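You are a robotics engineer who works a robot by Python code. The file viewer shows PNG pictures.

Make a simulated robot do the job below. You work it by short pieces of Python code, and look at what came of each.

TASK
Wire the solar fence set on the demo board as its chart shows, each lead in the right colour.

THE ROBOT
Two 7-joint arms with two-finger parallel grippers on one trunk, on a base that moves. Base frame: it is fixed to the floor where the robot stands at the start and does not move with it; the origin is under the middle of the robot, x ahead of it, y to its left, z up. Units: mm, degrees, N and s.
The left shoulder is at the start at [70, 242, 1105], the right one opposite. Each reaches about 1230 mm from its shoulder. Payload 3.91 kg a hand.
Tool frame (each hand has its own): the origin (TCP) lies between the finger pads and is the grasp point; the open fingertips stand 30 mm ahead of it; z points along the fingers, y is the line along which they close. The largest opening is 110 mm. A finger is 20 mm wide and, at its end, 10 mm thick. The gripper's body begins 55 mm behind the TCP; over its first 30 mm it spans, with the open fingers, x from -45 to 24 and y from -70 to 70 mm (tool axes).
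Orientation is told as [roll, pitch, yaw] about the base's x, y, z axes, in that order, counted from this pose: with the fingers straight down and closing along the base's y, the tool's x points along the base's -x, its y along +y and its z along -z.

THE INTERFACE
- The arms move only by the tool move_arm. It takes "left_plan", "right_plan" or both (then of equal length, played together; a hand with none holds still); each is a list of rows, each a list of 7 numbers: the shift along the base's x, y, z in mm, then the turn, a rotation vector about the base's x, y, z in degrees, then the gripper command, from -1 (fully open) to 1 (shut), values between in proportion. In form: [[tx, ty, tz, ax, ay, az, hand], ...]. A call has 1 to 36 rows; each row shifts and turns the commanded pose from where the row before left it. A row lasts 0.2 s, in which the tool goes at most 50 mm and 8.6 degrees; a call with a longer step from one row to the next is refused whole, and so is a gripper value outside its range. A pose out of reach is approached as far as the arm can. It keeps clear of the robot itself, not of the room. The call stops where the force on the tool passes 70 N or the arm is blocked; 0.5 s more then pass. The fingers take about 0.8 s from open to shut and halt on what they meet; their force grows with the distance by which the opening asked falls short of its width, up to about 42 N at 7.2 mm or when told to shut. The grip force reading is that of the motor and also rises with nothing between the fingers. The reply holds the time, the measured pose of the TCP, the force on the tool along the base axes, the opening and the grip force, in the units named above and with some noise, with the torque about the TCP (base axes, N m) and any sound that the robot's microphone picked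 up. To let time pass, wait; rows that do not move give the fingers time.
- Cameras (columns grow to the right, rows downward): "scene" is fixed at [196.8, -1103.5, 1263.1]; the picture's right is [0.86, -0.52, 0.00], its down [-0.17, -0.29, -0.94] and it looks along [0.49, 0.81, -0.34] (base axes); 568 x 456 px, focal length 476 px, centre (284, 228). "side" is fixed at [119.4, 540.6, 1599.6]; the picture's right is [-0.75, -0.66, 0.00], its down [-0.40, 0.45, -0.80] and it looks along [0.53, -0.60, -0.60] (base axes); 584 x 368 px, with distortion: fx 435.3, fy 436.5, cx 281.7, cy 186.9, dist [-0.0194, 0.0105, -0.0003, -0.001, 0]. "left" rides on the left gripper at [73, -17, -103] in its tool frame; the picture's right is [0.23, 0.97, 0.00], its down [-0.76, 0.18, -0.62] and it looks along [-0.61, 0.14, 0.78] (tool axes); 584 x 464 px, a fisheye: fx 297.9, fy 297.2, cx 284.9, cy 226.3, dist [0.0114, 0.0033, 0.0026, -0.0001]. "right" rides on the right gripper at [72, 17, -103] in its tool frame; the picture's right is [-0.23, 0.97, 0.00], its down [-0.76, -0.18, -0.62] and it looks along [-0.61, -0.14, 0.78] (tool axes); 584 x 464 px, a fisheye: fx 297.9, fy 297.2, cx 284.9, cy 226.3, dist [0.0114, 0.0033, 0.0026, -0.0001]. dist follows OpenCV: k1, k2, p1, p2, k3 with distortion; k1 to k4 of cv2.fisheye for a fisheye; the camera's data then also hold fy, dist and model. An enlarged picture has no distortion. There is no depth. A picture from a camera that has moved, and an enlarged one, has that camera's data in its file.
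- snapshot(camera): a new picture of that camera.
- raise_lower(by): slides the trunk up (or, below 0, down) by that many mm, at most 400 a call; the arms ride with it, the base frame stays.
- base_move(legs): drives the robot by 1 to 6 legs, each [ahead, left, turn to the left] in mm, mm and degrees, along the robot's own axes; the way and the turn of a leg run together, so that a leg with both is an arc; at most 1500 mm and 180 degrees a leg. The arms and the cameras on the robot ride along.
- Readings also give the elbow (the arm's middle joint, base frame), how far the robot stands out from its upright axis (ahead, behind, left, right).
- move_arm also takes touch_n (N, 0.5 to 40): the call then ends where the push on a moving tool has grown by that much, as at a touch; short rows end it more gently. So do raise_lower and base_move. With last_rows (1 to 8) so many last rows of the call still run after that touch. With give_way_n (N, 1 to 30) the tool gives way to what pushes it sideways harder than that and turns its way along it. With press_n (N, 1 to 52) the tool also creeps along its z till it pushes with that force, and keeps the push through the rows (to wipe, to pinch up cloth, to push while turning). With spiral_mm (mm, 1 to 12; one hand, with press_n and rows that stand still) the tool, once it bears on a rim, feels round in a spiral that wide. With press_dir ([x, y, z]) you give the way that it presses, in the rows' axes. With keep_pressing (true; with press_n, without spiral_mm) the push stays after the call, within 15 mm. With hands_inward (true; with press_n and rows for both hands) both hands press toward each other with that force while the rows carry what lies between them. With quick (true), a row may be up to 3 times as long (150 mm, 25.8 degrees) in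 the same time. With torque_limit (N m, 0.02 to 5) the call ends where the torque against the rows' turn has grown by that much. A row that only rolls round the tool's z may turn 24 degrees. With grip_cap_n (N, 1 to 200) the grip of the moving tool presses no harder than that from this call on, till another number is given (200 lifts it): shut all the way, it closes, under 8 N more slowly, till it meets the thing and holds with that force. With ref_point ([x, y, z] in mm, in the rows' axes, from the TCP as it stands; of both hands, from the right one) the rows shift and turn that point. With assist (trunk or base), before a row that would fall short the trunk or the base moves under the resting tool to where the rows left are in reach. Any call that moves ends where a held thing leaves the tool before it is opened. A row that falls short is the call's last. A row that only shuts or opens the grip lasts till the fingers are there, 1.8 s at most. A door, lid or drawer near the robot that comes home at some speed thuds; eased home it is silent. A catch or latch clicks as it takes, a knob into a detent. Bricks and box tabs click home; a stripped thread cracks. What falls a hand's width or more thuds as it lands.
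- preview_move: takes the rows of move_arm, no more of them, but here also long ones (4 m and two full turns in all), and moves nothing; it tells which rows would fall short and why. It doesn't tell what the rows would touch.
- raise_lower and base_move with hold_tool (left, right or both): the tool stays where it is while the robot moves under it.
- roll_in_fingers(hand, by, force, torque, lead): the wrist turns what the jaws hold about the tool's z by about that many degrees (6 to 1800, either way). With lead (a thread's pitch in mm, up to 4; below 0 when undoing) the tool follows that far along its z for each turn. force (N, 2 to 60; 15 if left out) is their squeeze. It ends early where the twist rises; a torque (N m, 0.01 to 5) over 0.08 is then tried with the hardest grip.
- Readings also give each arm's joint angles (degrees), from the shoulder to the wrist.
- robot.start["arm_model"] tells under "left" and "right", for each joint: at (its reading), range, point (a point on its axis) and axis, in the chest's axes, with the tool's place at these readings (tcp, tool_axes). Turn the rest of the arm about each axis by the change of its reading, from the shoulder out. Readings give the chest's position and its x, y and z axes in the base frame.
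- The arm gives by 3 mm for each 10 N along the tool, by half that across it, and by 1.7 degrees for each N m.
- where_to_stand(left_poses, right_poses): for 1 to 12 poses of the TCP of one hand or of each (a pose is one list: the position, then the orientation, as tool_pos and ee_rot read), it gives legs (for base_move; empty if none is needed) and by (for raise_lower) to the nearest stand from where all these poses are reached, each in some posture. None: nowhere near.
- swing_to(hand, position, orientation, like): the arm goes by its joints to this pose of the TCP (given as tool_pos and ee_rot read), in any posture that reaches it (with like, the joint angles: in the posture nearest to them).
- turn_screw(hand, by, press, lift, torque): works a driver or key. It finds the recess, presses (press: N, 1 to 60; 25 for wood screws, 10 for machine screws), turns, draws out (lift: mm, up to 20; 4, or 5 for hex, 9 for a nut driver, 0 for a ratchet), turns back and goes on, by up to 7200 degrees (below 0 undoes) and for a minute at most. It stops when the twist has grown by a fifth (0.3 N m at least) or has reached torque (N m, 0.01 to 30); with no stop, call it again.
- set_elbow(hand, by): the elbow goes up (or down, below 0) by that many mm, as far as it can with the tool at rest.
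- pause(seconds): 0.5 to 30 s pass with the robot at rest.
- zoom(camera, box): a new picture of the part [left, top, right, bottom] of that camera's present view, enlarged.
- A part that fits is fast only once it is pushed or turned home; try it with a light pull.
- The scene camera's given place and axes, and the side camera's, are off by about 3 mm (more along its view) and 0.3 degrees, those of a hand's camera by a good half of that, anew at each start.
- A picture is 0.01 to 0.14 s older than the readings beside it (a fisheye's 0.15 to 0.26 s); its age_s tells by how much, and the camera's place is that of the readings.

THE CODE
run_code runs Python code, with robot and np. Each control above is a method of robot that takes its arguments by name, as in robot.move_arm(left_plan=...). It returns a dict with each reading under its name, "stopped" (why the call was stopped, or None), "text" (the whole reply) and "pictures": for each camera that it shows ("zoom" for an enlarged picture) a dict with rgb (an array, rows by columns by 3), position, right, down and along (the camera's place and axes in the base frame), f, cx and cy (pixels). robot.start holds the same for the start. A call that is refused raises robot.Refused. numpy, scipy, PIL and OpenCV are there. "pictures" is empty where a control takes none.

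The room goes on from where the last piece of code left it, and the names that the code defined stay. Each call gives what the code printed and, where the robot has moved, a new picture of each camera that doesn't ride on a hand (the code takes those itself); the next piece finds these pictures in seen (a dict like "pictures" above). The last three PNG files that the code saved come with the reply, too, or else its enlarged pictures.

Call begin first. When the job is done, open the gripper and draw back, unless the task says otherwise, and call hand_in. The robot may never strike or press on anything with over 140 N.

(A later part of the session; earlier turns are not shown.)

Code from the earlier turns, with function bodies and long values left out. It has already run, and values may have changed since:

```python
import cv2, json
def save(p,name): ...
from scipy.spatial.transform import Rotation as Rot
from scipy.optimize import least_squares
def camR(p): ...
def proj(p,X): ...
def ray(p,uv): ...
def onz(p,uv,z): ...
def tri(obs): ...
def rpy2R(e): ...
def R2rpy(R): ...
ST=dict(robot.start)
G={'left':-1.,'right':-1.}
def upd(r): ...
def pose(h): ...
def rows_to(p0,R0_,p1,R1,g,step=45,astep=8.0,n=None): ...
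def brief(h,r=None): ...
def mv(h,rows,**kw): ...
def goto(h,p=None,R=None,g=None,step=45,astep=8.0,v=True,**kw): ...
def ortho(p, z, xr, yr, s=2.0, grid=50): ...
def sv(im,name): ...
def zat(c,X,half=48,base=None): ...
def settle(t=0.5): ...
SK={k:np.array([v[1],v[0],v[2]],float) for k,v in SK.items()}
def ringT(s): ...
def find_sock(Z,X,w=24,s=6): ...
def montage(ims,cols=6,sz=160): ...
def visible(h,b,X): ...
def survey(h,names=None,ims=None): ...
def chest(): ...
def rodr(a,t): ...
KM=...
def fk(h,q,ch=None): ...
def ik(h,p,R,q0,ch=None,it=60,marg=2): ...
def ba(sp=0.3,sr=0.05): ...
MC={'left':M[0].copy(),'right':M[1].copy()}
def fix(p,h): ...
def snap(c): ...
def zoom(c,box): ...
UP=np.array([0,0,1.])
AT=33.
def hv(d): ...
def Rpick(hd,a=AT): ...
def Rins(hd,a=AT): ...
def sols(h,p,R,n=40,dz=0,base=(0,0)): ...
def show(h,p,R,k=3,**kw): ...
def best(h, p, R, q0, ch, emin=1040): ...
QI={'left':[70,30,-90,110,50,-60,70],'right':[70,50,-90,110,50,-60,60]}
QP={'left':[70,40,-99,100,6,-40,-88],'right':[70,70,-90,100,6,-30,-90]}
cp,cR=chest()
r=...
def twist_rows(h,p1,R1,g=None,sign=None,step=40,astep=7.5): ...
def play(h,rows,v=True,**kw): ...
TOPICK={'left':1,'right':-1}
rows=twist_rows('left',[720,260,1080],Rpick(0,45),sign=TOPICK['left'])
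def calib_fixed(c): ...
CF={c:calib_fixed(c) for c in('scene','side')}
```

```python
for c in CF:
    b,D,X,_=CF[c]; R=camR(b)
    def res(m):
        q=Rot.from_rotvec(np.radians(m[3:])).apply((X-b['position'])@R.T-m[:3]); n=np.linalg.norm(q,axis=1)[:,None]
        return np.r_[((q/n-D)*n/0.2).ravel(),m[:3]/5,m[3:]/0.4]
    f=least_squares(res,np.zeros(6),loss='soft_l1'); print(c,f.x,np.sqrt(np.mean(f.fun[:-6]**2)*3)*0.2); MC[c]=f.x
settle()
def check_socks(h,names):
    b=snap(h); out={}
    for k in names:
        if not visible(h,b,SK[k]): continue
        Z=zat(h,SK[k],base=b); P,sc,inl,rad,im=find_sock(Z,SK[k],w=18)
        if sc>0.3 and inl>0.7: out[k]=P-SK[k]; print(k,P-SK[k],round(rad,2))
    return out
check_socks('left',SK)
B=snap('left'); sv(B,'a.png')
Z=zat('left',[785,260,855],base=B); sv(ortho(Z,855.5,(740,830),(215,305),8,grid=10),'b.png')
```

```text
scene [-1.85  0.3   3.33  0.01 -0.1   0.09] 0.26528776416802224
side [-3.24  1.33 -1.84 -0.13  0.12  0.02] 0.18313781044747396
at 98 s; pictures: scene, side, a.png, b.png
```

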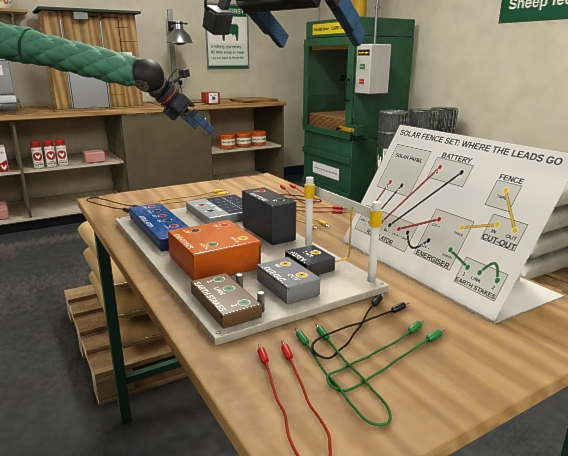

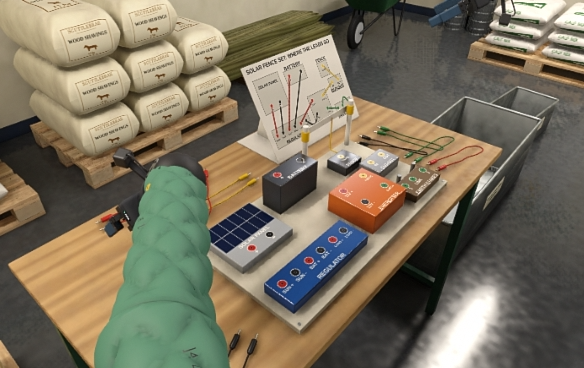

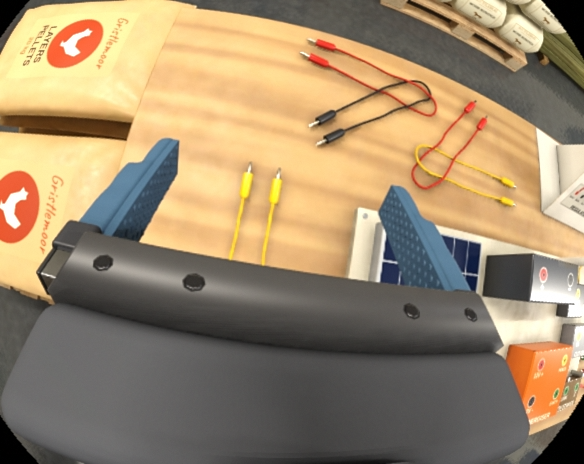

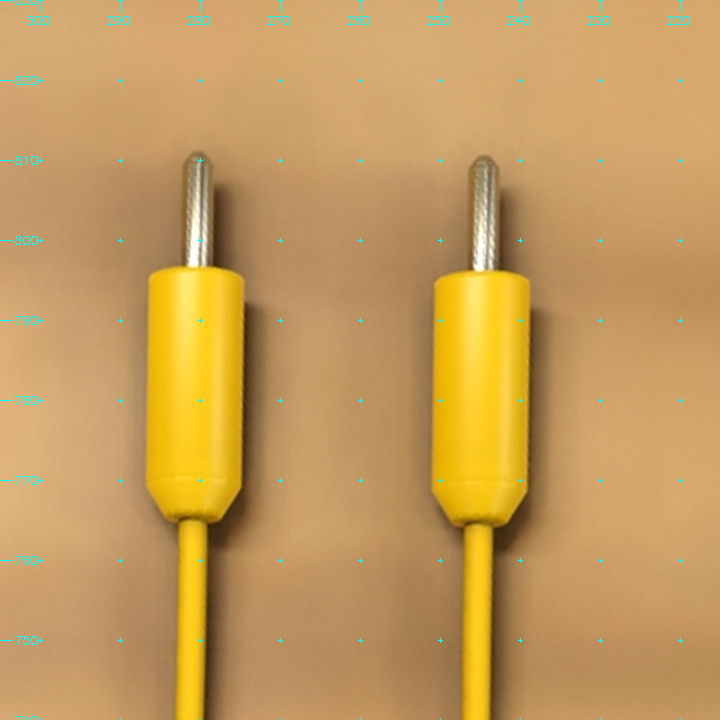

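```python
def basis(d):
    a=np.cross(d,[0,0,1.]) if abs(d[2])<0.8 else np.cross(d,[1.,0,0]); a/=np.linalg.norm(a); return a,np.cross(d,a)
BODY=[(0,5.6),(-0.5,6),(-26,6),(-31,3.2)]; PIN=[(0.0,2),(13.2,2),(15,0.8)]
def outline(p,S,d,sp=0.7):
    a,b=basis(d); an=np.linspace(0,2*np.pi,48,endpoint=False); parts=[]
    for prof in (BODY,PIN):
        L=np.concatenate([np.c_[np.full(48,s),r*np.cos(an),r*np.sin(an)] for s,r in prof]); uv=proj(p,S+L@np.array([d,a,b]))
        hi=cv2.convexHull(uv.astype(np.float32),returnPoints=False).ravel(); c=uv[hi].mean(0); pts=[];nn=[]
        sc=p['f']/np.linalg.norm(S-p['position'])
        e=np.linalg.norm(uv[np.roll(hi,-1)]-uv[hi],axis=1); cum=np.r_[0,np.cumsum(e)]
        for t in np.arange(0,cum[-1],sp*sc):
            k=np.searchsorted(cum,t,'right')-1; i,j=hi[k],hi[(k+1)%len(hi)]; f=(t-cum[k])/e[k]; tt=(uv[j]-uv[i])/e[k]; n=np.array([tt[1],-tt[0]])
            if n@(uv[i]-c)<0:n=-n
            pts.append(L[i]*(1-f)+L[j]*f); nn.append(n)
        parts.append((np.array(pts),np.array(nn),uv[hi].astype(np.float32)))
    Ls=[];Ns=[]
    for k,(L,N,hull) in enumerate(parts):
        uv=proj(p,S+L@np.array([d,a,b])); keep=np.array([cv2.pointPolygonTest(parts[1-k][2],(float(u),float(v)),True)<-0.3*sc for u,v in uv])
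        if k==0: keep&=~((L[:,0]<-29.5))
        Ls.append(L[keep]);Ns.append(N[keep])
    return np.concatenate(Ls),np.concatenate(Ns),(a,b)
def occluded(C,X,hands):
    o=np.zeros(len(X),bool)
    for (P,R,w) in hands:
        c=(C-P)@R; x=(X-P)@R; dd=x-c; dd[np.abs(dd)<1e-9]=1e-9
        for lo,hi in (([-10.5,w/2+0.8,-55],[10.5,w/2+11,30.5]),([-10.5,-w/2-11,-55],[10.5,-w/2-0.8,30.5]),([-10.5,w/2+1,-55],[10.5,w/2+18,3]),([-10.5,-w/2-18,-55],[10.5,-w/2-1,3]),([-45,-70,-120],[24,70,-55])):
            t0=(np.array(lo)-c)/dd; t1=(np.array(hi)-c)/dd; tn=np.minimum(t0,t1).max(1); tf=np.maximum(t0,t1).min(1)
            o|=(tn<tf)&(tn<0.995)&(tf>0)
    return o
def hands_now(): return [(*pose(h),ST[h+'_grip_width']) for h in('left','right')]
def feat(p):
    if 'lab' not in p:
        lab=cv2.cvtColor(p['rgb'].astype(np.float32)/255,cv2.COLOR_RGB2LAB); p['lab']=cv2.GaussianBlur(lab,(0,0),0.9)
    return p['lab']
def fit_plug(pics,S,d,prior=None,rngs=(3,2,1.2,0.7,0.5),hands=None):
    S=np.array(S,float); d=np.array(d,float); d/=np.linalg.norm(d); hands=hands_now() if hands is None else hands
    for rg in rngs:
        data=[]
        for p in pics:
            L,N,(a,b)=outline(p,S,d); X=S+L@np.array([d,a,b]); uv=proj(p,X); sc=p['f']/np.linalg.norm(S-p['position']); H,W=p['rgb'].shape[:2]
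            ok=~occluded(np.array(p['position']),X,p.get('hands',hands))&(uv[:,0]>3)&(uv[:,0]<W-4)&(uv[:,1]>3)&(uv[:,1]<H-4)
            L,N,uv=L[ok],N[ok],uv[ok]
            if len(L)<5: continue
            rp=max(rg*sc,2.5); ts=np.arange(-rp,rp+.01,0.25); lab=feat(p)
            def smp(o): return cv2.remap(lab,(uv[:,0,None]+N[:,0,None]*(ts+o)).astype(np.float32),(uv[:,1,None]+N[:,1,None]*(ts+o)).astype(np.float32),cv2.INTER_LINEAR,borderMode=cv2.BORDER_REPLICATE)
            g=np.linalg.norm((smp(1)-smp(-1))*[0.8,1,1],axis=2)*np.exp(-0.5*(ts/(1.3*rp))**2); k=g.argmax(1); gm=g.max(1)
            w=np.clip(gm/8,0,1)*((k>0)&(k<len(ts)-1))*np.where(L[:,0]>0.01,0.7,1)
            data.append((p,L,N,uv+N*ts[k][:,None],w,sc))
        def mk(x):
            dd=d+x[3]*a+x[4]*b; dd/=np.linalg.norm(dd); aa=a-(a@dd)*dd; aa/=np.linalg.norm(aa); return S+x[:3],dd,np.array([dd,aa,np.cross(dd,aa)])
        def res(x):
            S2,dd,Bm=mk(x); r=[w*((proj(p,S2+L@Bm)-t)*N).sum(1)/sc/max(0.15,rg/5,0.5/sc) for p,L,N,t,w,sc in data]
            return np.concatenate(r)
        def tot(x):
            r=res(x); r=np.sign(r)*np.sqrt(np.log1p(r*r)); S2,dd,_=mk(x)
            return np.r_[r,x[:3]/10,x[3:]/0.3,(prior(S2,dd) if prior else [])]
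        f=least_squares(tot,np.zeros(5),x_scale=[1,1,1,.05,.05],diff_step=None); r=res(f.x); S,d,_=mk(f.x)
    q=[];i=0
    for p,L,N,t,w,sc in data:
        q.append((len(L),round(float(np.mean((np.abs(r[i:i+len(L)])<1.5)&(w>0.3))),2))); i+=len(L)
    return S,d,q
def overlay(p,S,d,half=32,sz=380):
    L,N,(a,b)=outline(p,S,d,1.0); uv=proj(p,S+L@np.array([d,a,b])); c=proj(p,S-8*d)[0]; sc=p['f']/np.linalg.norm(S-p['position']); k=sz/(2*half*sc)
    Mx=np.array([[k,0,sz/2-k*c[0]],[0,k,sz/2-k*c[1]]]); im=cv2.warpAffine(p['rgb'],Mx,(sz,sz),flags=cv2.INTER_CUBIC)
    for u,v in uv*k+Mx[:,2]: cv2.circle(im,(int(round(u)),int(round(v))),1,(255,0,255),-1)
    return im
def ovs(pics,S,d,name='a.png',**kw): sv(np.concatenate([overlay(p,S,d,**kw) for p in pics],1),name)
goto('left',[735,270,960],Rpick(0)); settle()
Z1=zat('left',[785,280,856],half=60); Z2=zat('side',[785,280,856],half=32)
S,d,q=fit_plug([Z,Z1],[796,280.5,856],[1,0,0]); print(S,d,q); ovs([Z,Z1,Z2],S,d)
sv(snap('left'),'b.png')
```

```text
left t=98.8 pos [737.4 272.4 961.7] rpy [  -0.1   56.8 -179.9] F [-0.1 -0.3 -0.1] w 110.0 gf 0.1 q [94, 57, -113, 95, 29, -36, -101] stop None
[798.2  280.85 846.57] [ 1.   -0.01  0.09] [(144, 0.75), (137, 0.44)]
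at 99 s; pictures: scene, side, a.png, b.png
```

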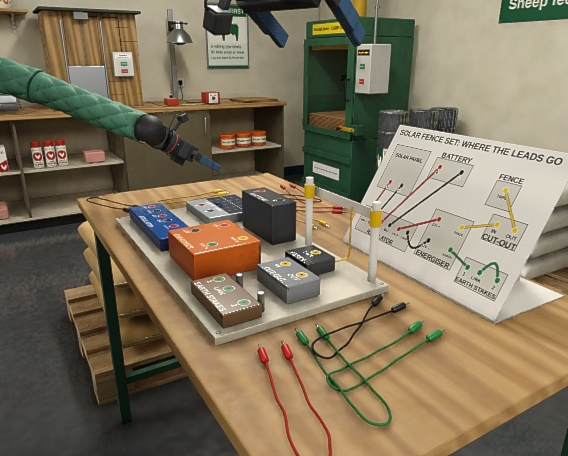

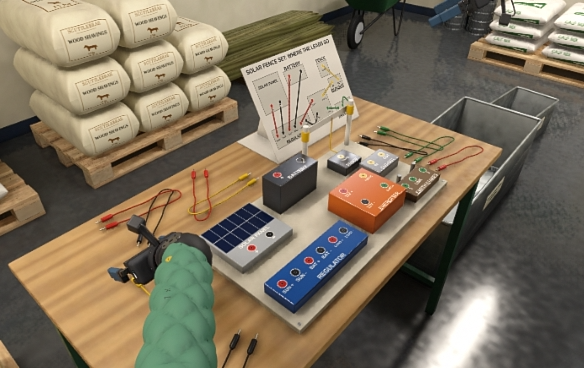

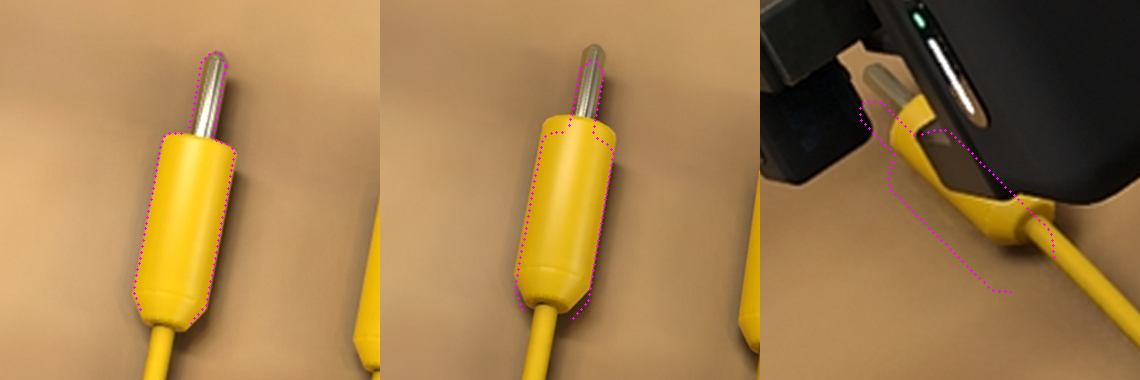

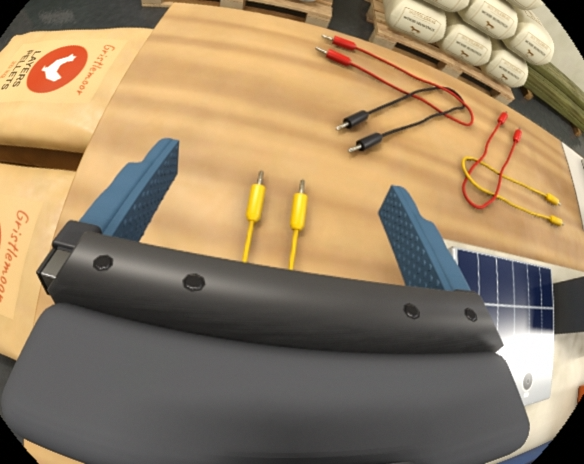

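```python
ZT=856.0
def on_table(z=None): 
    z=ZT if z is None else z
    return lambda S,d:[(S[2]-z)/0.02,d[2]/0.002]
for p in (Z,Z1):
    print(fit_plug([p],[798,280.5,856],[1,0,0],on_table(),rngs=(5,4,3,2,1.2,0.7,0.5),hands=[]),p['position'],p['raw'][0])
for i in range(5):
    settle(0.5); Zi=zat('left',[785,280,856],half=60); S,d,q=fit_plug([Zi],[799,280.5,856],[1,0,0],on_table(),rngs=(4,3,2,1.2,0.7,0.5)); print(S,d,q,Zi['raw'][0],pose('left')[0],ST['left_ee_rot'],ST['robot x, y, heading'])
Zs=zat('scene',[785,280,856],half=40); ovs([Zi,Z2,Zs],S,d)
```

```text
(array([795.16, 280.5 , 856.  ]), array([ 1.  , -0.01,  0.  ]), [(140, 0.86)]) [ 695.35  275.77 1202.19] [ 695.7  274.3 1204.6]
(array([796.36, 281.39, 856.  ]), array([ 1.  , -0.01,  0.  ]), [(134, 0.99)]) [ 690.25  289.65 1076.36] [ 690.1  288.2 1078.8]
[796.38 281.12 856.  ] [ 1.   -0.01  0.  ] [(134, 0.97)] [ 689.8  288.2 1079.2] [737.  271.7 961.5] [0.0, 56.8, -179.8] [-218.7, -147.1, 0.1]
[796.21 281.15 856.  ] [ 1.   -0.01  0.  ] [(134, 0.96)] [ 689.8  288.2 1079.1] [737.  271.6 961.4] [0.0, 56.8, -179.8] [-218.7, -147.1, 0.1]
[796.23 281.2  856.  ] [ 1.   -0.01  0.  ] [(134, 0.97)] [ 689.8  288.3 1079.1] [737.  271.7 961.4] [0.0, 56.8, -179.8] [-218.7, -147.1, 0.1]
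[796.24 281.21 856.  ] [ 1.   -0.01  0.  ] [(134, 0.97)] [ 689.8  288.3 1079.1] [737.  271.7 961.4] [0.0, 56.8, -179.8] [-218.7, -147.1, 0.1]
[796.24 281.22 856.  ] [ 1.   -0.01  0.  ] [(134, 0.97)] [ 689.8  288.3 1079.1] [737.  271.7 961.4] [0.0, 56.8, -179.8] [-218.7, -147.1, 0.1]
at 102 s; pictures: scene, side, a.png
```

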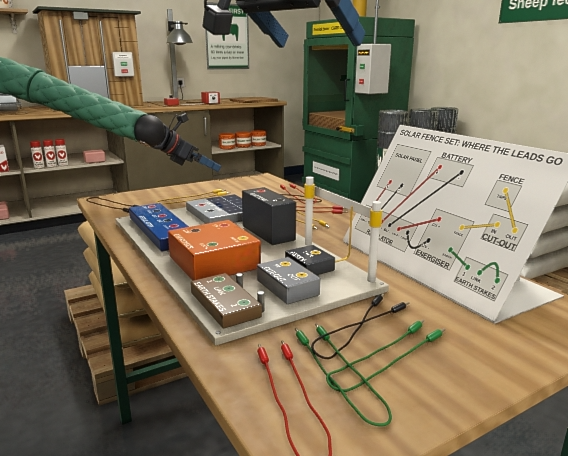

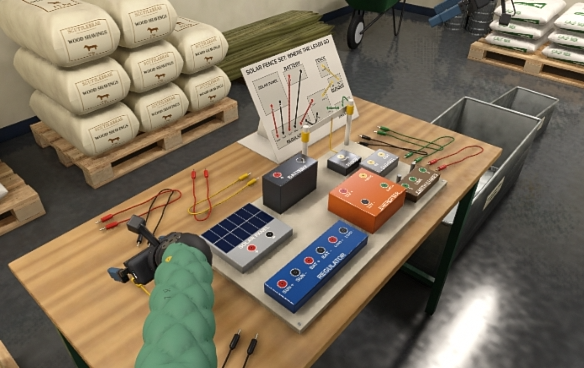

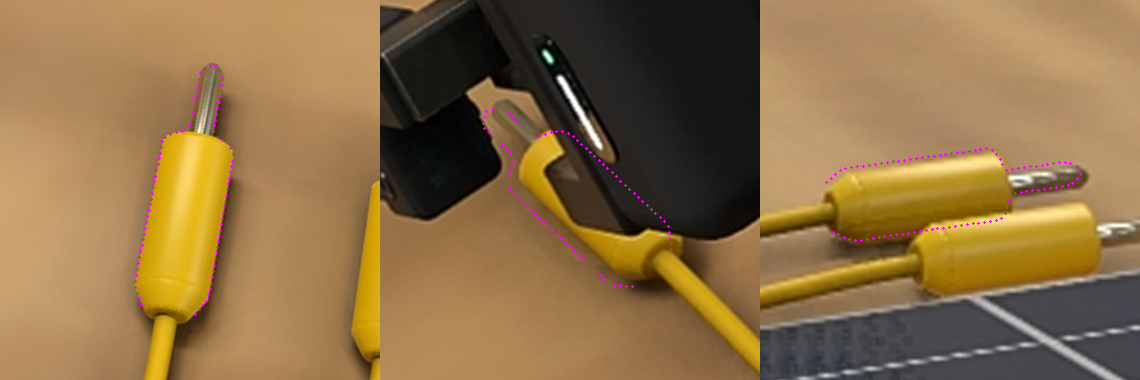

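```python
def gw(w): return float(1-2*w/110)
def grip(h,w=None,g=None,n=1,**kw):
    g=gw(w) if g is None else g
    return mv(h,[[0,0,0,0,0,0,g]]*n,**kw)
def draw_fingers(p,h):
    P,R=pose(h); w=ST[h+'_grip_width']; im=p['rgb'].copy()
    for s in(1,-1):
        pts=np.array([[10,s*w/2,0],[10,s*w/2,30],[-10,s*w/2,30],[-10,s*w/2,0],[-10,s*w/2,30],[10,s*w/2,30],[10,s*(w/2+10),30],[10,s*(w/2+10),0]])
        uv=proj(p,P+pts@R.T); cv2.polylines(im,[np.round(uv*8).astype(np.int32)],False,(255,0,255),1,cv2.LINE_AA,3)
    return im
def tz(h,Xt=(0,0,22),half=55):
    P,R=pose(h); return zat(h,P+R@np.array(Xt,float),half=half)
grip('left',26); grip('right',26); settle(1); brief('left'); brief('right')
FL=tz('left'); FR=tz('right'); sv(np.concatenate([draw_fingers(FL,'left'),draw_fingers(FR,'right')],1),'a.png')
P,R=pose('left'); Zs=zat('scene',P,half=40); P,R=pose('right');
sv(draw_fingers(Zs,'left'),'b.png')
```

```text
left t=104.8 pos [736.8 271.2 961.3] rpy [  -0.1   56.8 -179.8] F [ 0.4 -0.8 -0.1] w 25.7 gf 0.1 q [94, 57, -113, 95, 29, -36, -101] stop None
right t=104.8 pos [ 560.1 -560.5 1300.1] rpy [ -0.1 -54.9  19.9] F [ 0.6 -0.8 -0.4] w 25.6 gf 0.1 q [130, 74, -115, 115, 82, -46, 28] stop None
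at 105 s; pictures: scene, side, a.png, b.png
```

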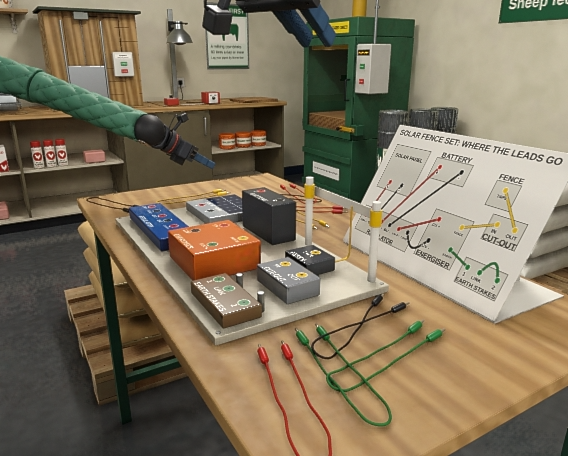

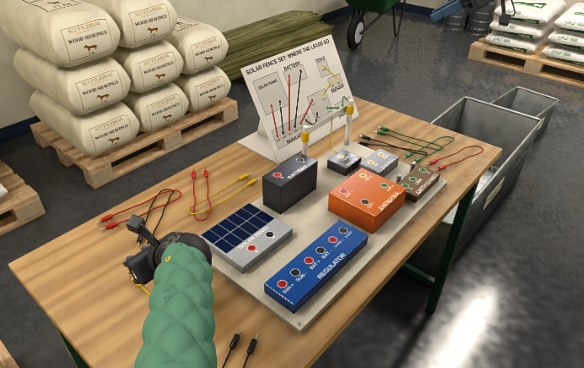

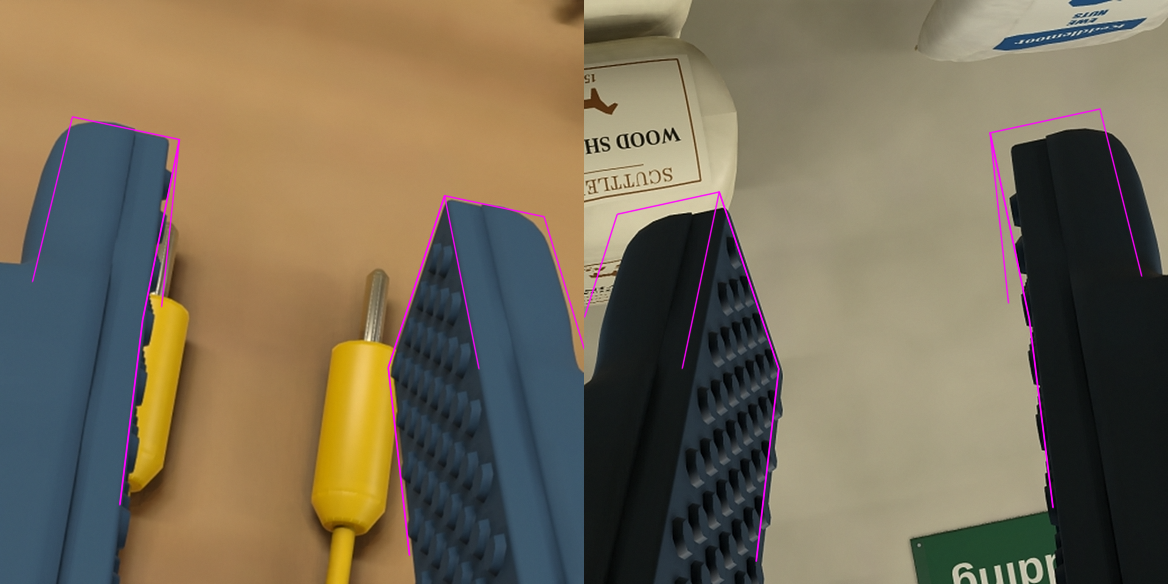

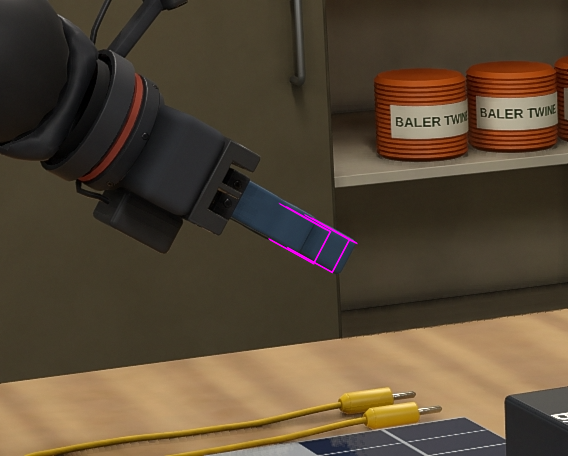

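```python
def rerr(R1,R2): return np.degrees(np.linalg.norm(Rot.from_matrix(R1@R2.T).as_rotvec()))
def servo(h,p,R,tol=0.5,n=4,v=True,**kw):
    for i in range(n):
        P,Q=pose(h)
        if np.linalg.norm(P-p)<tol and rerr(Q,R)<0.3: break
        r=goto(h,p,R,v=False,**kw)
        if r['stopped']: print('STOP',r['stopped']); break
        settle()
    if v: brief(h)
C1=np.array([-10,0,30.])
def pick_pose(S,d,above,a=AT,s=-17.5):
    hd=np.degrees(np.arctan2(d[1],d[0])); R=Rpick(hd,a); c=S+s*hv(hd); c[2]=S[2]-6+above
    return c-R@C1,R
def see_plug(h,S,d,z=None,half=55,rngs=(4,3,2,1.2,0.7,0.5)):
    Zp=zat(h,S-8*np.array(d),half=half); S,d,q=fit_plug([Zp],S,d,on_table(z),rngs=rngs); print('plug',S,'hd %.1f'%np.degrees(np.arctan2(d[1],d[0])),q); return S,d,Zp
grip('left',22)
p,R=pick_pose(S,d,22); servo('left',p,R)
S,d,Zp=see_plug('left',S,d,half=65); ovs([Zp],S,d)
P,R=pose('left'); sv(zat('scene',P,half=50),'b.png')
print(fit_plug([Zp],S,d,lambda S,d:[d[2]/0.002]))
```

```text
left t=111.2 pos [760.8 280.9 897.7] rpy [  0.3  56.9 179.1] F [ 0.7 -0.2  0.9] w 21.5 gf 0.0 q [88, 54, -112, 88, 24, -31, -99] stop None
plug [796.89 280.79 856.  ] hd -0.9 [(131, 0.96)]
(array([796.96, 280.77, 855.85]), array([ 1.  , -0.02,  0.  ]), [(131, 0.96)])
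at 111 s; pictures: scene, side, a.png, b.png
```

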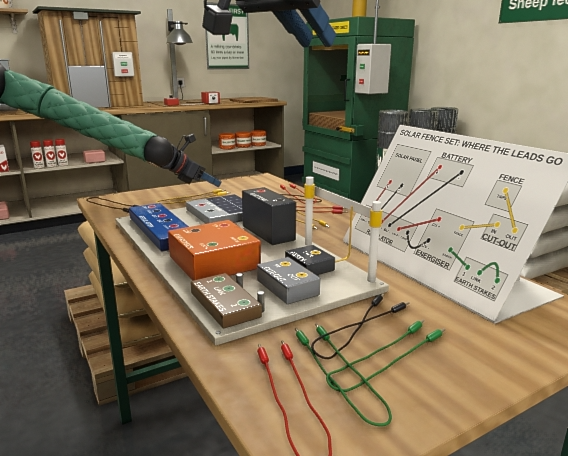

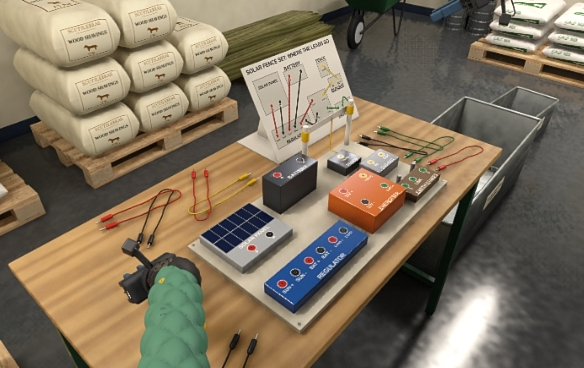

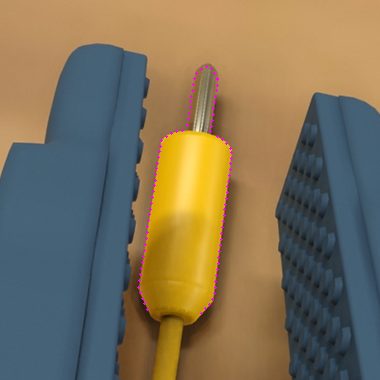

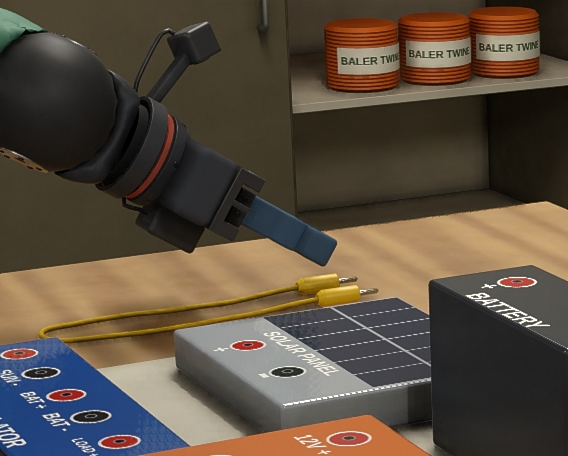

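```python
p,R=pick_pose(S,d,4); servo('left',p,R,step=10)
r=mv('left',[[0,0,-1,0,0,0,G['left']]]*9,touch_n=2.5); brief('left'); settle(); brief('left'); print(ST['left_mean force'])
P,R=pose('left'); print('C1',P+R@C1)
```

```text
left t=116.0 pos [759.5 280.6 879.3] rpy [  0.5  57.1 179.7] F [ 1.  -1.3 -0.8] w 21.5 gf 0.0 q [87, 54, -112, 88, 22, -31, -96] stop None
left t=118.0 pos [760.5 279.6 874.8] rpy [  0.3  57.  179.7] F [-1.   0.4  1.7] w 21.5 gf 0.0 q [86, 54, -112, 88, 21, -31, -96] stop stopped in row 8 (left hand): the force on the tool changed by as much as was asked; the commanded pose now lies on the row's line, as far along as the tool got
left t=118.5 pos [760.5 279.6 874.8] rpy [  0.3  57.  179.7] F [-0.9 -0.5  0.8] w 21.5 gf 0.1 q [86, 54, -112, 88, 21, -31, -96] stop None
[-0.43, -0.13, 1.16]
C1 [780.21 279.34 850.07]
at 119 s; pictures: scene, side
```

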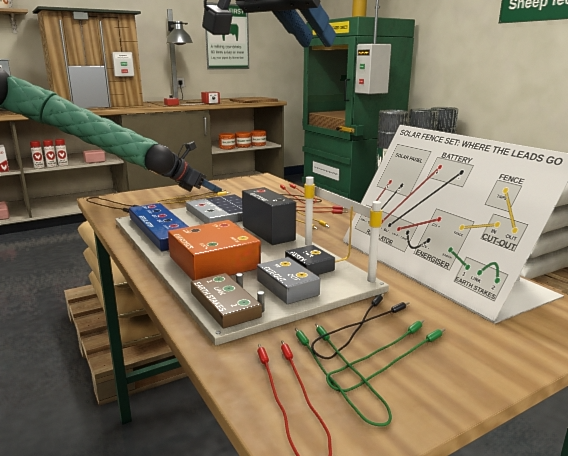

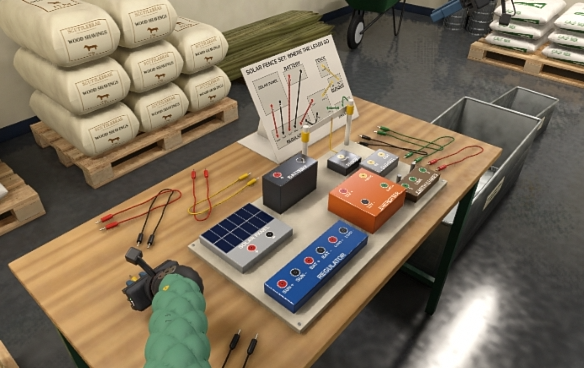

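```python
mv('left',[[-0.5,1.0,0.8,0,0,0,G['left']]]); settle(); brief('left')
grip('left',g=1,n=2); settle(); brief('left')
def held(h):
    P,R=pose(h); St,dt=HP[h]; return P+R@St,R@dt
def in_hand_prior(h,wy=0.4,wa=0.01):
    P,R=pose(h); return lambda S,d:[((S-P)@R[:,1])/wy*3,(d@R[:,1])/wa*3]
def report(h):
    St,dt=HP[h]; print(h,'held: shoulder',St,'a %.1f'%np.degrees(np.arctan2(dt[0],dt[2])),'side %.1f'%np.degrees(np.arcsin(dt[1])))
HP={}
P,R=pose('left'); HP['left']=((S-P)@R,d@R); report('left')
play('left',[[0,0,10,0,0,0,1]]*4); settle()
S1,d1=held('left'); Za=zat('left',S1-8*d1,half=65); Zb=zat('scene',S1,half=40)
S2,d2,q=fit_plug([Za],S1,d1,lambda S,d:[(S[2]-S1[2])/0.1,d[2]/0.01]); print(S1,S2,d2,q); ovs([Za,Zb],S2,d2)
```

```text
left t=120.3 pos [760.5 282.6 874.5] rpy [  0.5  57.2 179.7] F [ 0.2 -0.1  0.6] w 21.5 gf 0.0 q [86, 54, -112, 87, 22, -30, -96] stop None
left t=121.6 pos [760.8 282.6 874.2] rpy [  0.3  57.1 179.6] F [0.3 0.3 0.1] w 10.4 gf 42.3 q [86, 54, -112, 87, 22, -30, -96] stop None
left held: shoulder [ 4.33  1.35 40.2 ] a 32.9 side 0.3
left t=122.8 pos [760.7 280.8 915. ] rpy [  0.5  57.1 179.7] F [0.3 0.2 0.3] w 10.4 gf 41.7 q [90, 55, -113, 89, 26, -32, -99] stop None
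[796.79 279.31 896.3 ] [795.16 281.21 896.31] [ 1.   -0.08  0.  ] [(86, 0.38)]
at 124 s; pictures: scene, side, a.png
```

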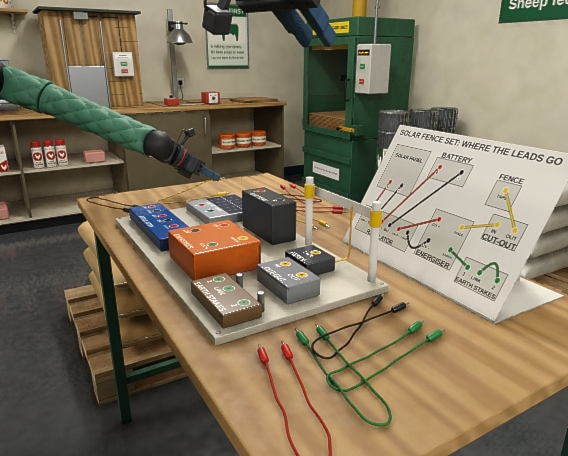

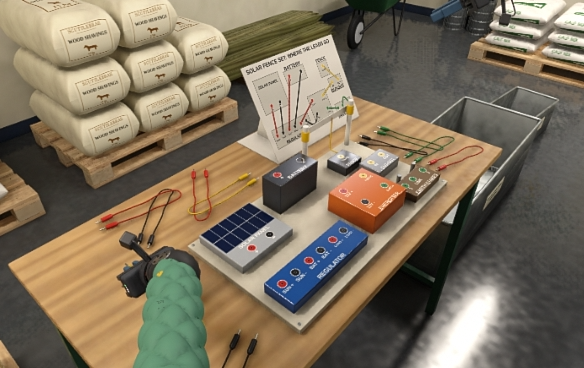

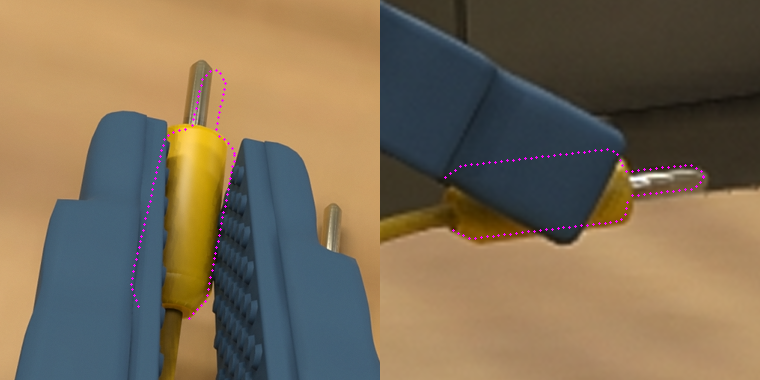

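```python
goto('left',[720,270,1150],Rpick(0),step=25)
goto('left',[740,230,1330],Rpick(0,20),step=20); 
sv(snap('scene'),'a.png')
goto('left',[740,230,1480],Rpick(0,20),step=15); settle(1)
sv(zoom('scene',[60,0,300,240]),'b.png')
```

```text
left t=125.9 pos [ 720.5  268.9 1151.7] rpy [ -0.4  57.2 179.6] F [-0.1 -0.1 -0.8] w 10.4 gf 42.2 q [112, 60, -116, 101, 50, -42, -116] stop None
left t=129.1 pos [ 737.2  231.8 1330.2] rpy [ -0.8  69.9 179.1] F [0.1 0.  0.2] w 10.4 gf 42.3 q [118, 57, -109, 99, 46, -45, -114] stop None
left t=132.4 pos [ 739.8  229.2 1481.3] rpy [   0.9   70.  -179.2] F [-0.5 -0.7  0.1] w 10.4 gf 42.3 q [126, 53, -107, 92, 61, -49, -127] stop None
at 134 s; pictures: scene, side, a.png, b.png
```

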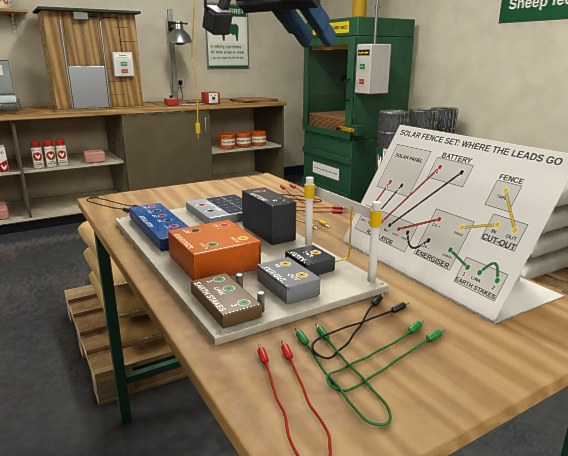

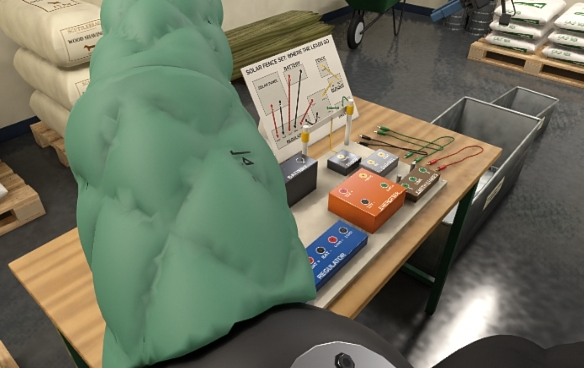

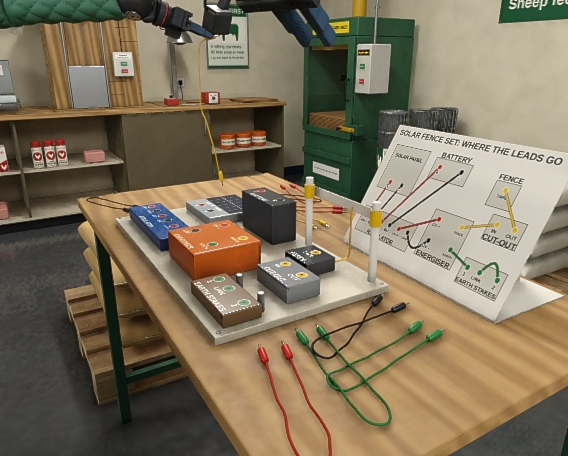

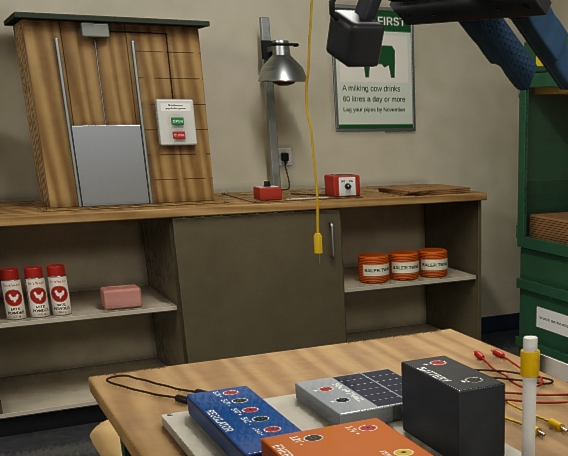

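```python
goto('right',[520,-330,1130],Rins(25),g=gw(60))
goto('left',[680,-50,1480],Rpick(-10,20),step=12)
def colmask(rgb,col):
    h=cv2.cvtColor(rgb,cv2.COLOR_RGB2HSV).astype(int); H,S_,V=h[...,0],h[...,1],h[...,2]
    if col=='yellow': return (H>=19)&(H<=32)&(S_>170)&(V>90)
    if col=='red': return ((H<=5)|(H>=174))&(S_>140)&(V>60)
    if col=='green': return (H>=55)&(H<=80)&(S_>110)&(V>45)
    return (V<60)&(S_<90)
ims=[]
for i in range(8):
    settle(0.5); Zs=zat('scene',[650,-50,1030],half=40); m=colmask(Zs['rgb'],'yellow').astype(np.uint8); dt=cv2.distanceTransform(m,cv2.DIST_L2,5); yy,xx=np.nonzero(dt>dt.max()*0.7); print(ST['time'],xx.mean(),yy.mean(),dt.max())
sv(Zs,'a.png'); sv(snap('right')['rgb'][::-1,::-1],'b.png')
```

```text
right t=136.5 pos [ 524.7 -328.7 1129. ] rpy [ -0.1 -33.2  24.8] F [ 0.  -0.4  0.5] w 59.7 gf 0.0 q [121, 52, -120, 122, 78, -52, 51] stop None
left t=142.0 pos [ 678.7  -53.2 1479.8] rpy [ -0.2  70.  169.6] F [-0.5  0.4  0.5] w 10.4 gf 41.5 q [127, 38, -104, 101, 57, -55, -110] stop None
142.7 268.9423558897243 123.27568922305764 14.196899
144.4 281.9219512195122 136.85365853658536 14.196899
146.1 286.80636604774537 142.6233421750663 14.196899
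147.3 287.7604166666667 143.44270833333334 14.196899
147.8 287.975 143.328125 14.3938
148.3 288.06788511749346 143.51697127937337 14.196899
148.8 288.0228013029316 143.59934853420197 14.590698
149.4 287.940625 143.184375 14.393799
at 149 s; pictures: scene, side, a.png, b.png
```

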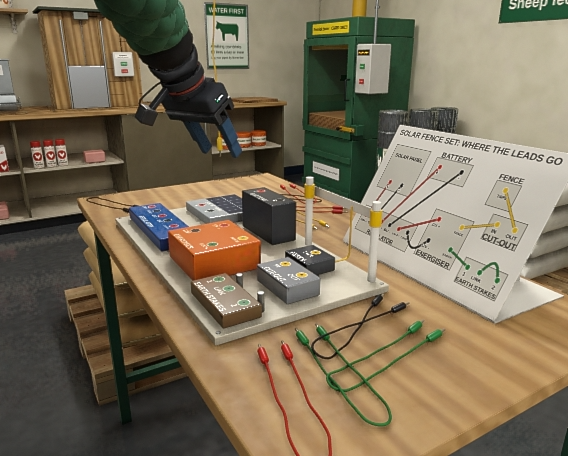

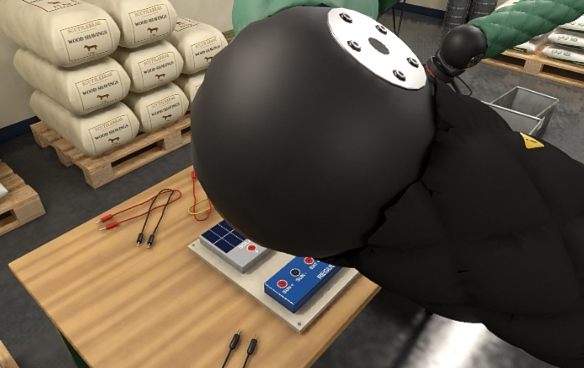

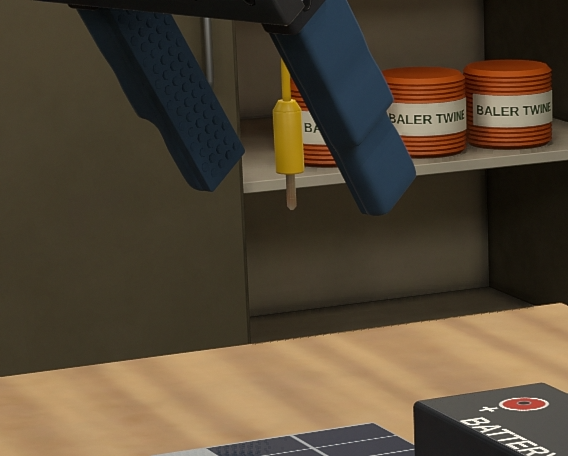

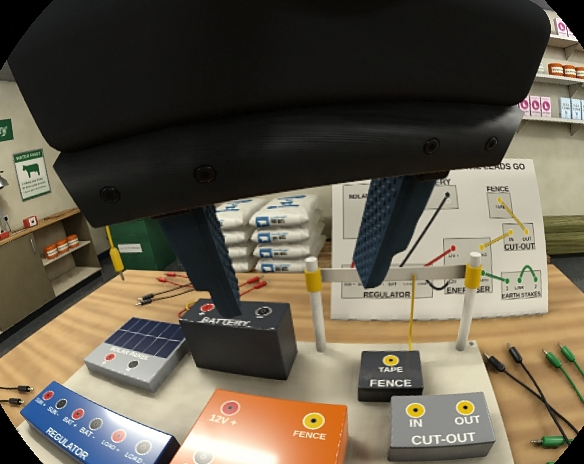

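```python
def score_map(p,S,d,res=2.0,blur=0.8):
    sc=p['f']/np.linalg.norm(S-p['position']); k=res/sc
    lab=cv2.resize(feat(p),None,fx=k,fy=k,interpolation=cv2.INTER_AREA)*np.float32([0.8,1,1])
    gx=cv2.Sobel(lab,cv2.CV_32F,1,0,ksize=3)/4; gy=cv2.Sobel(lab,cv2.CV_32F,0,1,ksize=3)/4
    L,N,(a,b)=outline(p,S,d,1.0); uv=(proj(p,S+L@np.array([d,a,b]))-proj(p,S))*k
    bi=np.round(np.arctan2(N[:,1],N[:,0])/np.pi*8).astype(int)%8; H,W=lab.shape[:2]; out=np.zeros((H,W),np.float32); pad=int(60*res)
    for j in set(bi):
        an=j*np.pi/8; g=np.linalg.norm(gx*np.cos(an)+gy*np.sin(an),axis=2); t=np.linalg.norm(-gx*np.sin(an)+gy*np.cos(an),axis=2)
        g=np.minimum(g,12)/12-0.5*np.minimum(t,12)/12
        g=np.pad(cv2.GaussianBlur(g.astype(np.float32),(0,0),blur*res),pad)
        for u,v in np.round(uv[bi==j]).astype(int):
            if abs(u)<pad and abs(v)<pad: out+=g[pad+v:pad+v+H,pad+u:pad+u+W]
    return out/len(L),k
def search(pics,S,d,span=(25,25,25),st=1.0):
    g=np.stack(np.meshgrid(*[np.arange(-s,s+.01,st) for s in span],indexing='ij'),-1).reshape(-1,3)+S; tot=0
    for p in pics:
        m,k=score_map(p,S,d); uv=np.round((proj(p,g)+0.5)*k-0.5).astype(int); ok=(uv[:,0]>=0)&(uv[:,1]>=0)&(uv[:,0]<m.shape[1])&(uv[:,1]<m.shape[0])
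        tot=tot+np.where(ok,m[np.clip(uv[:,1],0,m.shape[0]-1),np.clip(uv[:,0],0,m.shape[1]-1)],0)
    return g[tot.argmax()],float(tot.max()/len(pics))
DN=-UP
A=snap('right'); X,e=tri([(Zs,(289,173)),(A,(464,194))]); print(X,e)
P,R=pose('left'); print('offset from left TCP',X-P)
goto('right',X+[0,0,15]-75*hv(20)-Rins(20)@[-2,0,24],Rins(20)); settle(1)
Za=zat('right',X+[0,0,8],half=70); Zb=zat('scene',X,half=40)
S,sc=search([Za,Zb],X,DN,(12,12,12)); print(S,sc)
S,d,q=fit_plug([Za,Zb],S,DN); print(S,d,q); ovs([Za,Zb],S,d)
```

```text
[ 653.2   -51.3  1052.94] [1.2, 0.4]
offset from left TCP [ -25.3     1.9  -427.06]
right t=151.1 pos [ 564.9  -78.5 1087.9] rpy [ -0.1 -32.8  20.2] F [-0.5 -0.2 -0.1] w 59.7 gf 0.1 q [113, 23, -114, 109, 71, -56, 75] stop None
[ 656.2   -45.3  1051.94] 0.5360276103019714
[ 656.01  -45.1  1052.08] [ 0.01  0.   -1.  ] [(134, 0.92), (144, 0.95)]
at 152 s; pictures: scene, side, a.png
```

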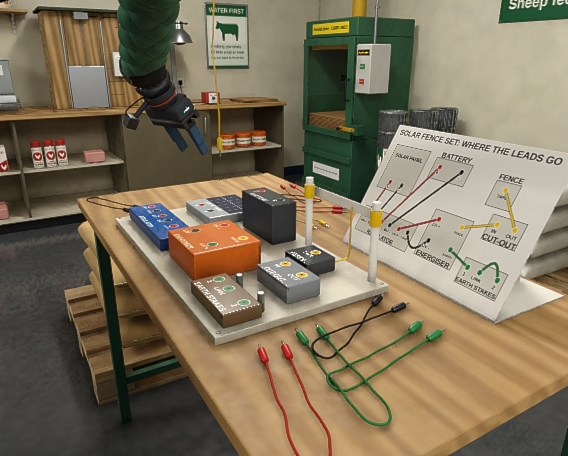

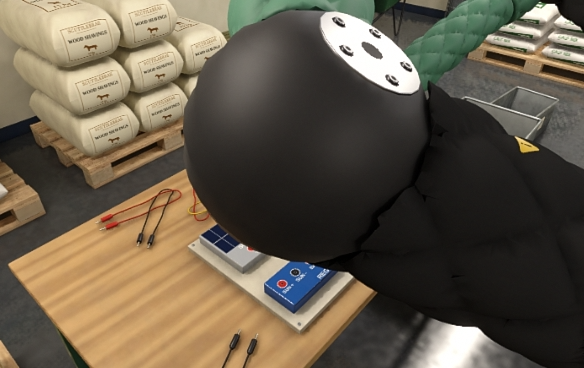

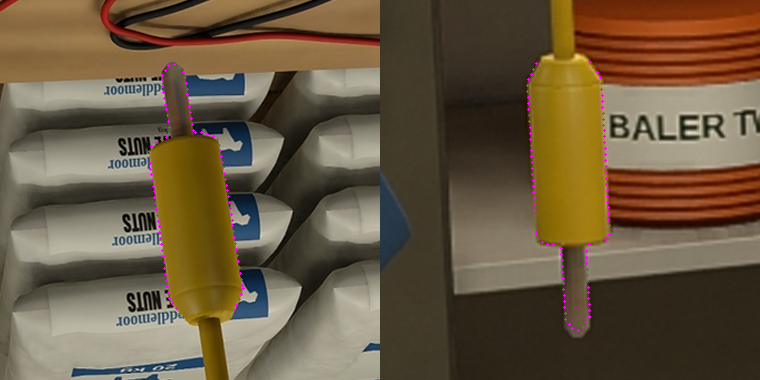

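```python
SAIR=np.array([9.3,0,38.7])
def align(d): 
    c=np.cross(DN,d); return Rot.from_rotvec(c/max(np.linalg.norm(c),1e-9)*np.arccos(np.clip(DN@d,-1,1))).as_matrix()
R=align(d)@Rins(20); p=S-R@SAIR
grip('right',36); servo('right',p,R,step=15); settle(1)
Za=zat('right',S-8*d,half=70); Zb=zat('scene',S,half=40)
S,d,q=fit_plug([Za,Zb],S,d); P,R=pose('right'); print(S,d,q,(S-P)@R,d@R); ovs([Za,Zb],S,d)
```

```text
right t=158.7 pos [ 643.8  -49.5 1089.7] rpy [  0.  -34.1  20.2] F [ 1.  -0.9  0.1] w 35.6 gf 0.1 q [110, 18, -114, 97, 74, -53, 68] stop None
[ 656.02  -45.21 1052.05] [ 0.01  0.01 -1.  ] [(130, 0.78), (115, 0.93)] [10.38 -0.06 38.32] [0.55 0.   0.84]
at 160 s; pictures: scene, side, a.png
```

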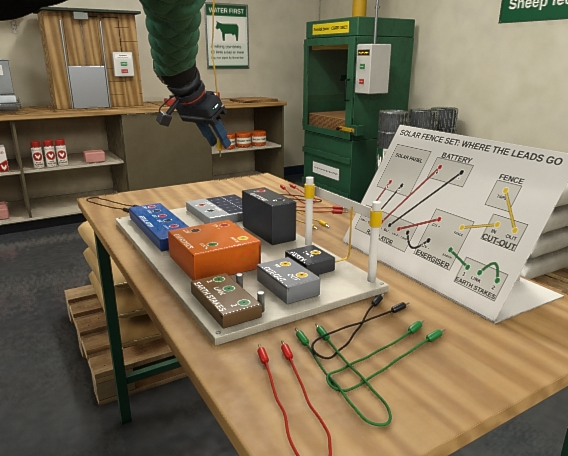

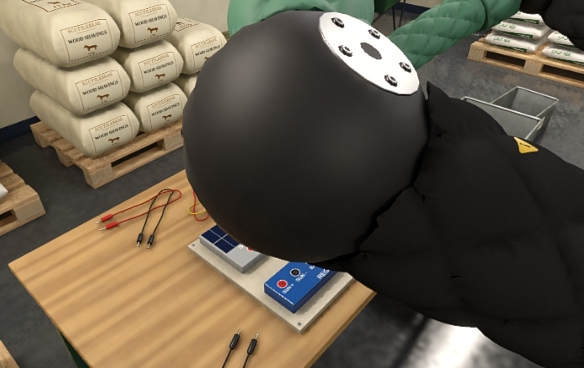

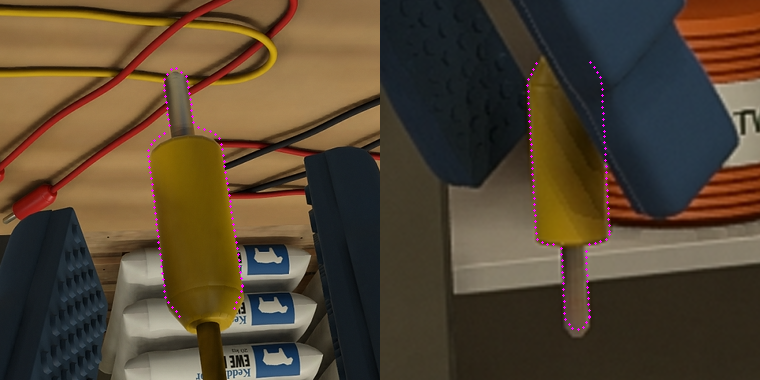

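```python
for Lb,Lc,Lp in ((26,31,15),(25,30,16),(26,30,16),(25.5,30.5,16),(26,31,16)):
    BODY=[(0,5.6),(-0.5,6),(-Lb,6),(-Lc,3.4)]; PIN=[(0.0,2),(Lp-1.8,2),(Lp,0.8)]
    print(Lb,Lc,Lp,fit_plug([Za,Zb],S,d)[::2],fit_plug([Za],S,d,lambda S_,d_:[d_[0]/.01,d_[1]/.01])[::2],fit_plug([Zp],[796.5,280.8,856],[1,0,0],on_table(),hands=[])[::2])
BODY=[(0,5.6),(-0.5,6),(-25.5,6),(-30.5,3.4)]; PIN=[(0.0,2),(14.2,2),(16,0.8)]; LP=16.
S,d,q=fit_plug([Za,Zb],S,d); P,R=pose('right'); HP['right']=((S-P)@R,d@R); report('right')
grip('right',16); grip('right',g=1,n=2); settle(); brief('right')
mv('left',[[0,0,-10,0,0,0,1]]*4); settle()
def occluded(C,X,hands):
    o=np.zeros(len(X),bool)
    for (P,R,w) in hands:
        c=(C-P)@R; x=(X-P)@R; dd=x-c; dd[np.abs(dd)<1e-9]=1e-9; m=w/2-1.2
        for lo,hi in (([-12,m,-55],[12,m+13,32]),([-12,-m-13,-55],[12,-m,32]),([-12,m,-55],[12,m+21,10]),([-12,-m-21,-55],[12,-m,10]),([-24,-70,-120],[24,70,-55])):
            t0=(np.array(lo)-c)/dd; t1=(np.array(hi)-c)/dd; tn=np.minimum(t0,t1).max(1); tf=np.maximum(t0,t1).min(1)
            o|=(tn<tf)&(tn<1.0)&(tf>0)
    return o
S1,d1=held('right'); Za=zat('right',S1,half=60); Zb=zat('scene',S1,half=40)
S2,d2,q=fit_plug([Za,Zb],S1,d1,in_hand_prior('right',1.0,0.01),rngs=(2,1.2,0.7,0.5)); P,R=pose('right'); print((S2-P)@R,d2@R,q); ovs([Za,Zb],S2,d2,half=26)
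```

```text
26 31 15 (array([ 656.01,  -45.21, 1052.09]), [(129, 0.78), (116, 0.92)]) (array([ 657.04,  -45.  , 1052.61]), [(131, 0.96)]) (array([796.92, 280.79, 856.  ]), [(131, 0.98)])
25 30 16 (array([ 655.96,  -45.23, 1053.53]), [(134, 0.92), (116, 0.82)]) (array([ 656.27,  -45.16, 1053.37]), [(135, 0.93)]) (array([796.81, 280.78, 856.  ]), [(134, 0.9)])
26 30 16 (array([ 655.97,  -45.22, 1053.5 ]), [(133, 0.99), (116, 0.78)]) (array([ 656.6 ,  -45.09, 1053.11]), [(135, 1.0)]) (array([796.78, 280.79, 856.  ]), [(134, 0.99)])
25.5 30.5 16 (array([ 655.98,  -45.22, 1053.5 ]), [(133, 0.98), (116, 0.78)]) (array([ 656.55,  -45.1 , 1053.13]), [(134, 0.98)]) (array([796.79, 280.78, 856.  ]), [(134, 0.98)])
26 31 16 (array([ 655.99,  -45.22, 1052.01]), [(132, 0.73), (119, 0.98)]) (array([ 657.17,  -44.97, 1052.66]), [(133, 0.99)]) (array([796.88, 280.78, 856.  ]), [(134, 0.99)])
right held: shoulder [ 9.6  -0.06 37.09] a 33.5 side 0.0
right t=161.8 pos [ 645.3  -49.3 1089.1] rpy [ -0.3 -34.1  20.4] F [-0.4 -1.3  0.2] w 10.7 gf 41.7 q [110, 18, -114, 97, 74, -54, 68] stop None
[10.67  1.06 37.25] [0.55 0.   0.83] [(56, 0.96), (67, 1.0)]
at 164 s; pictures: scene, side, a.png
```

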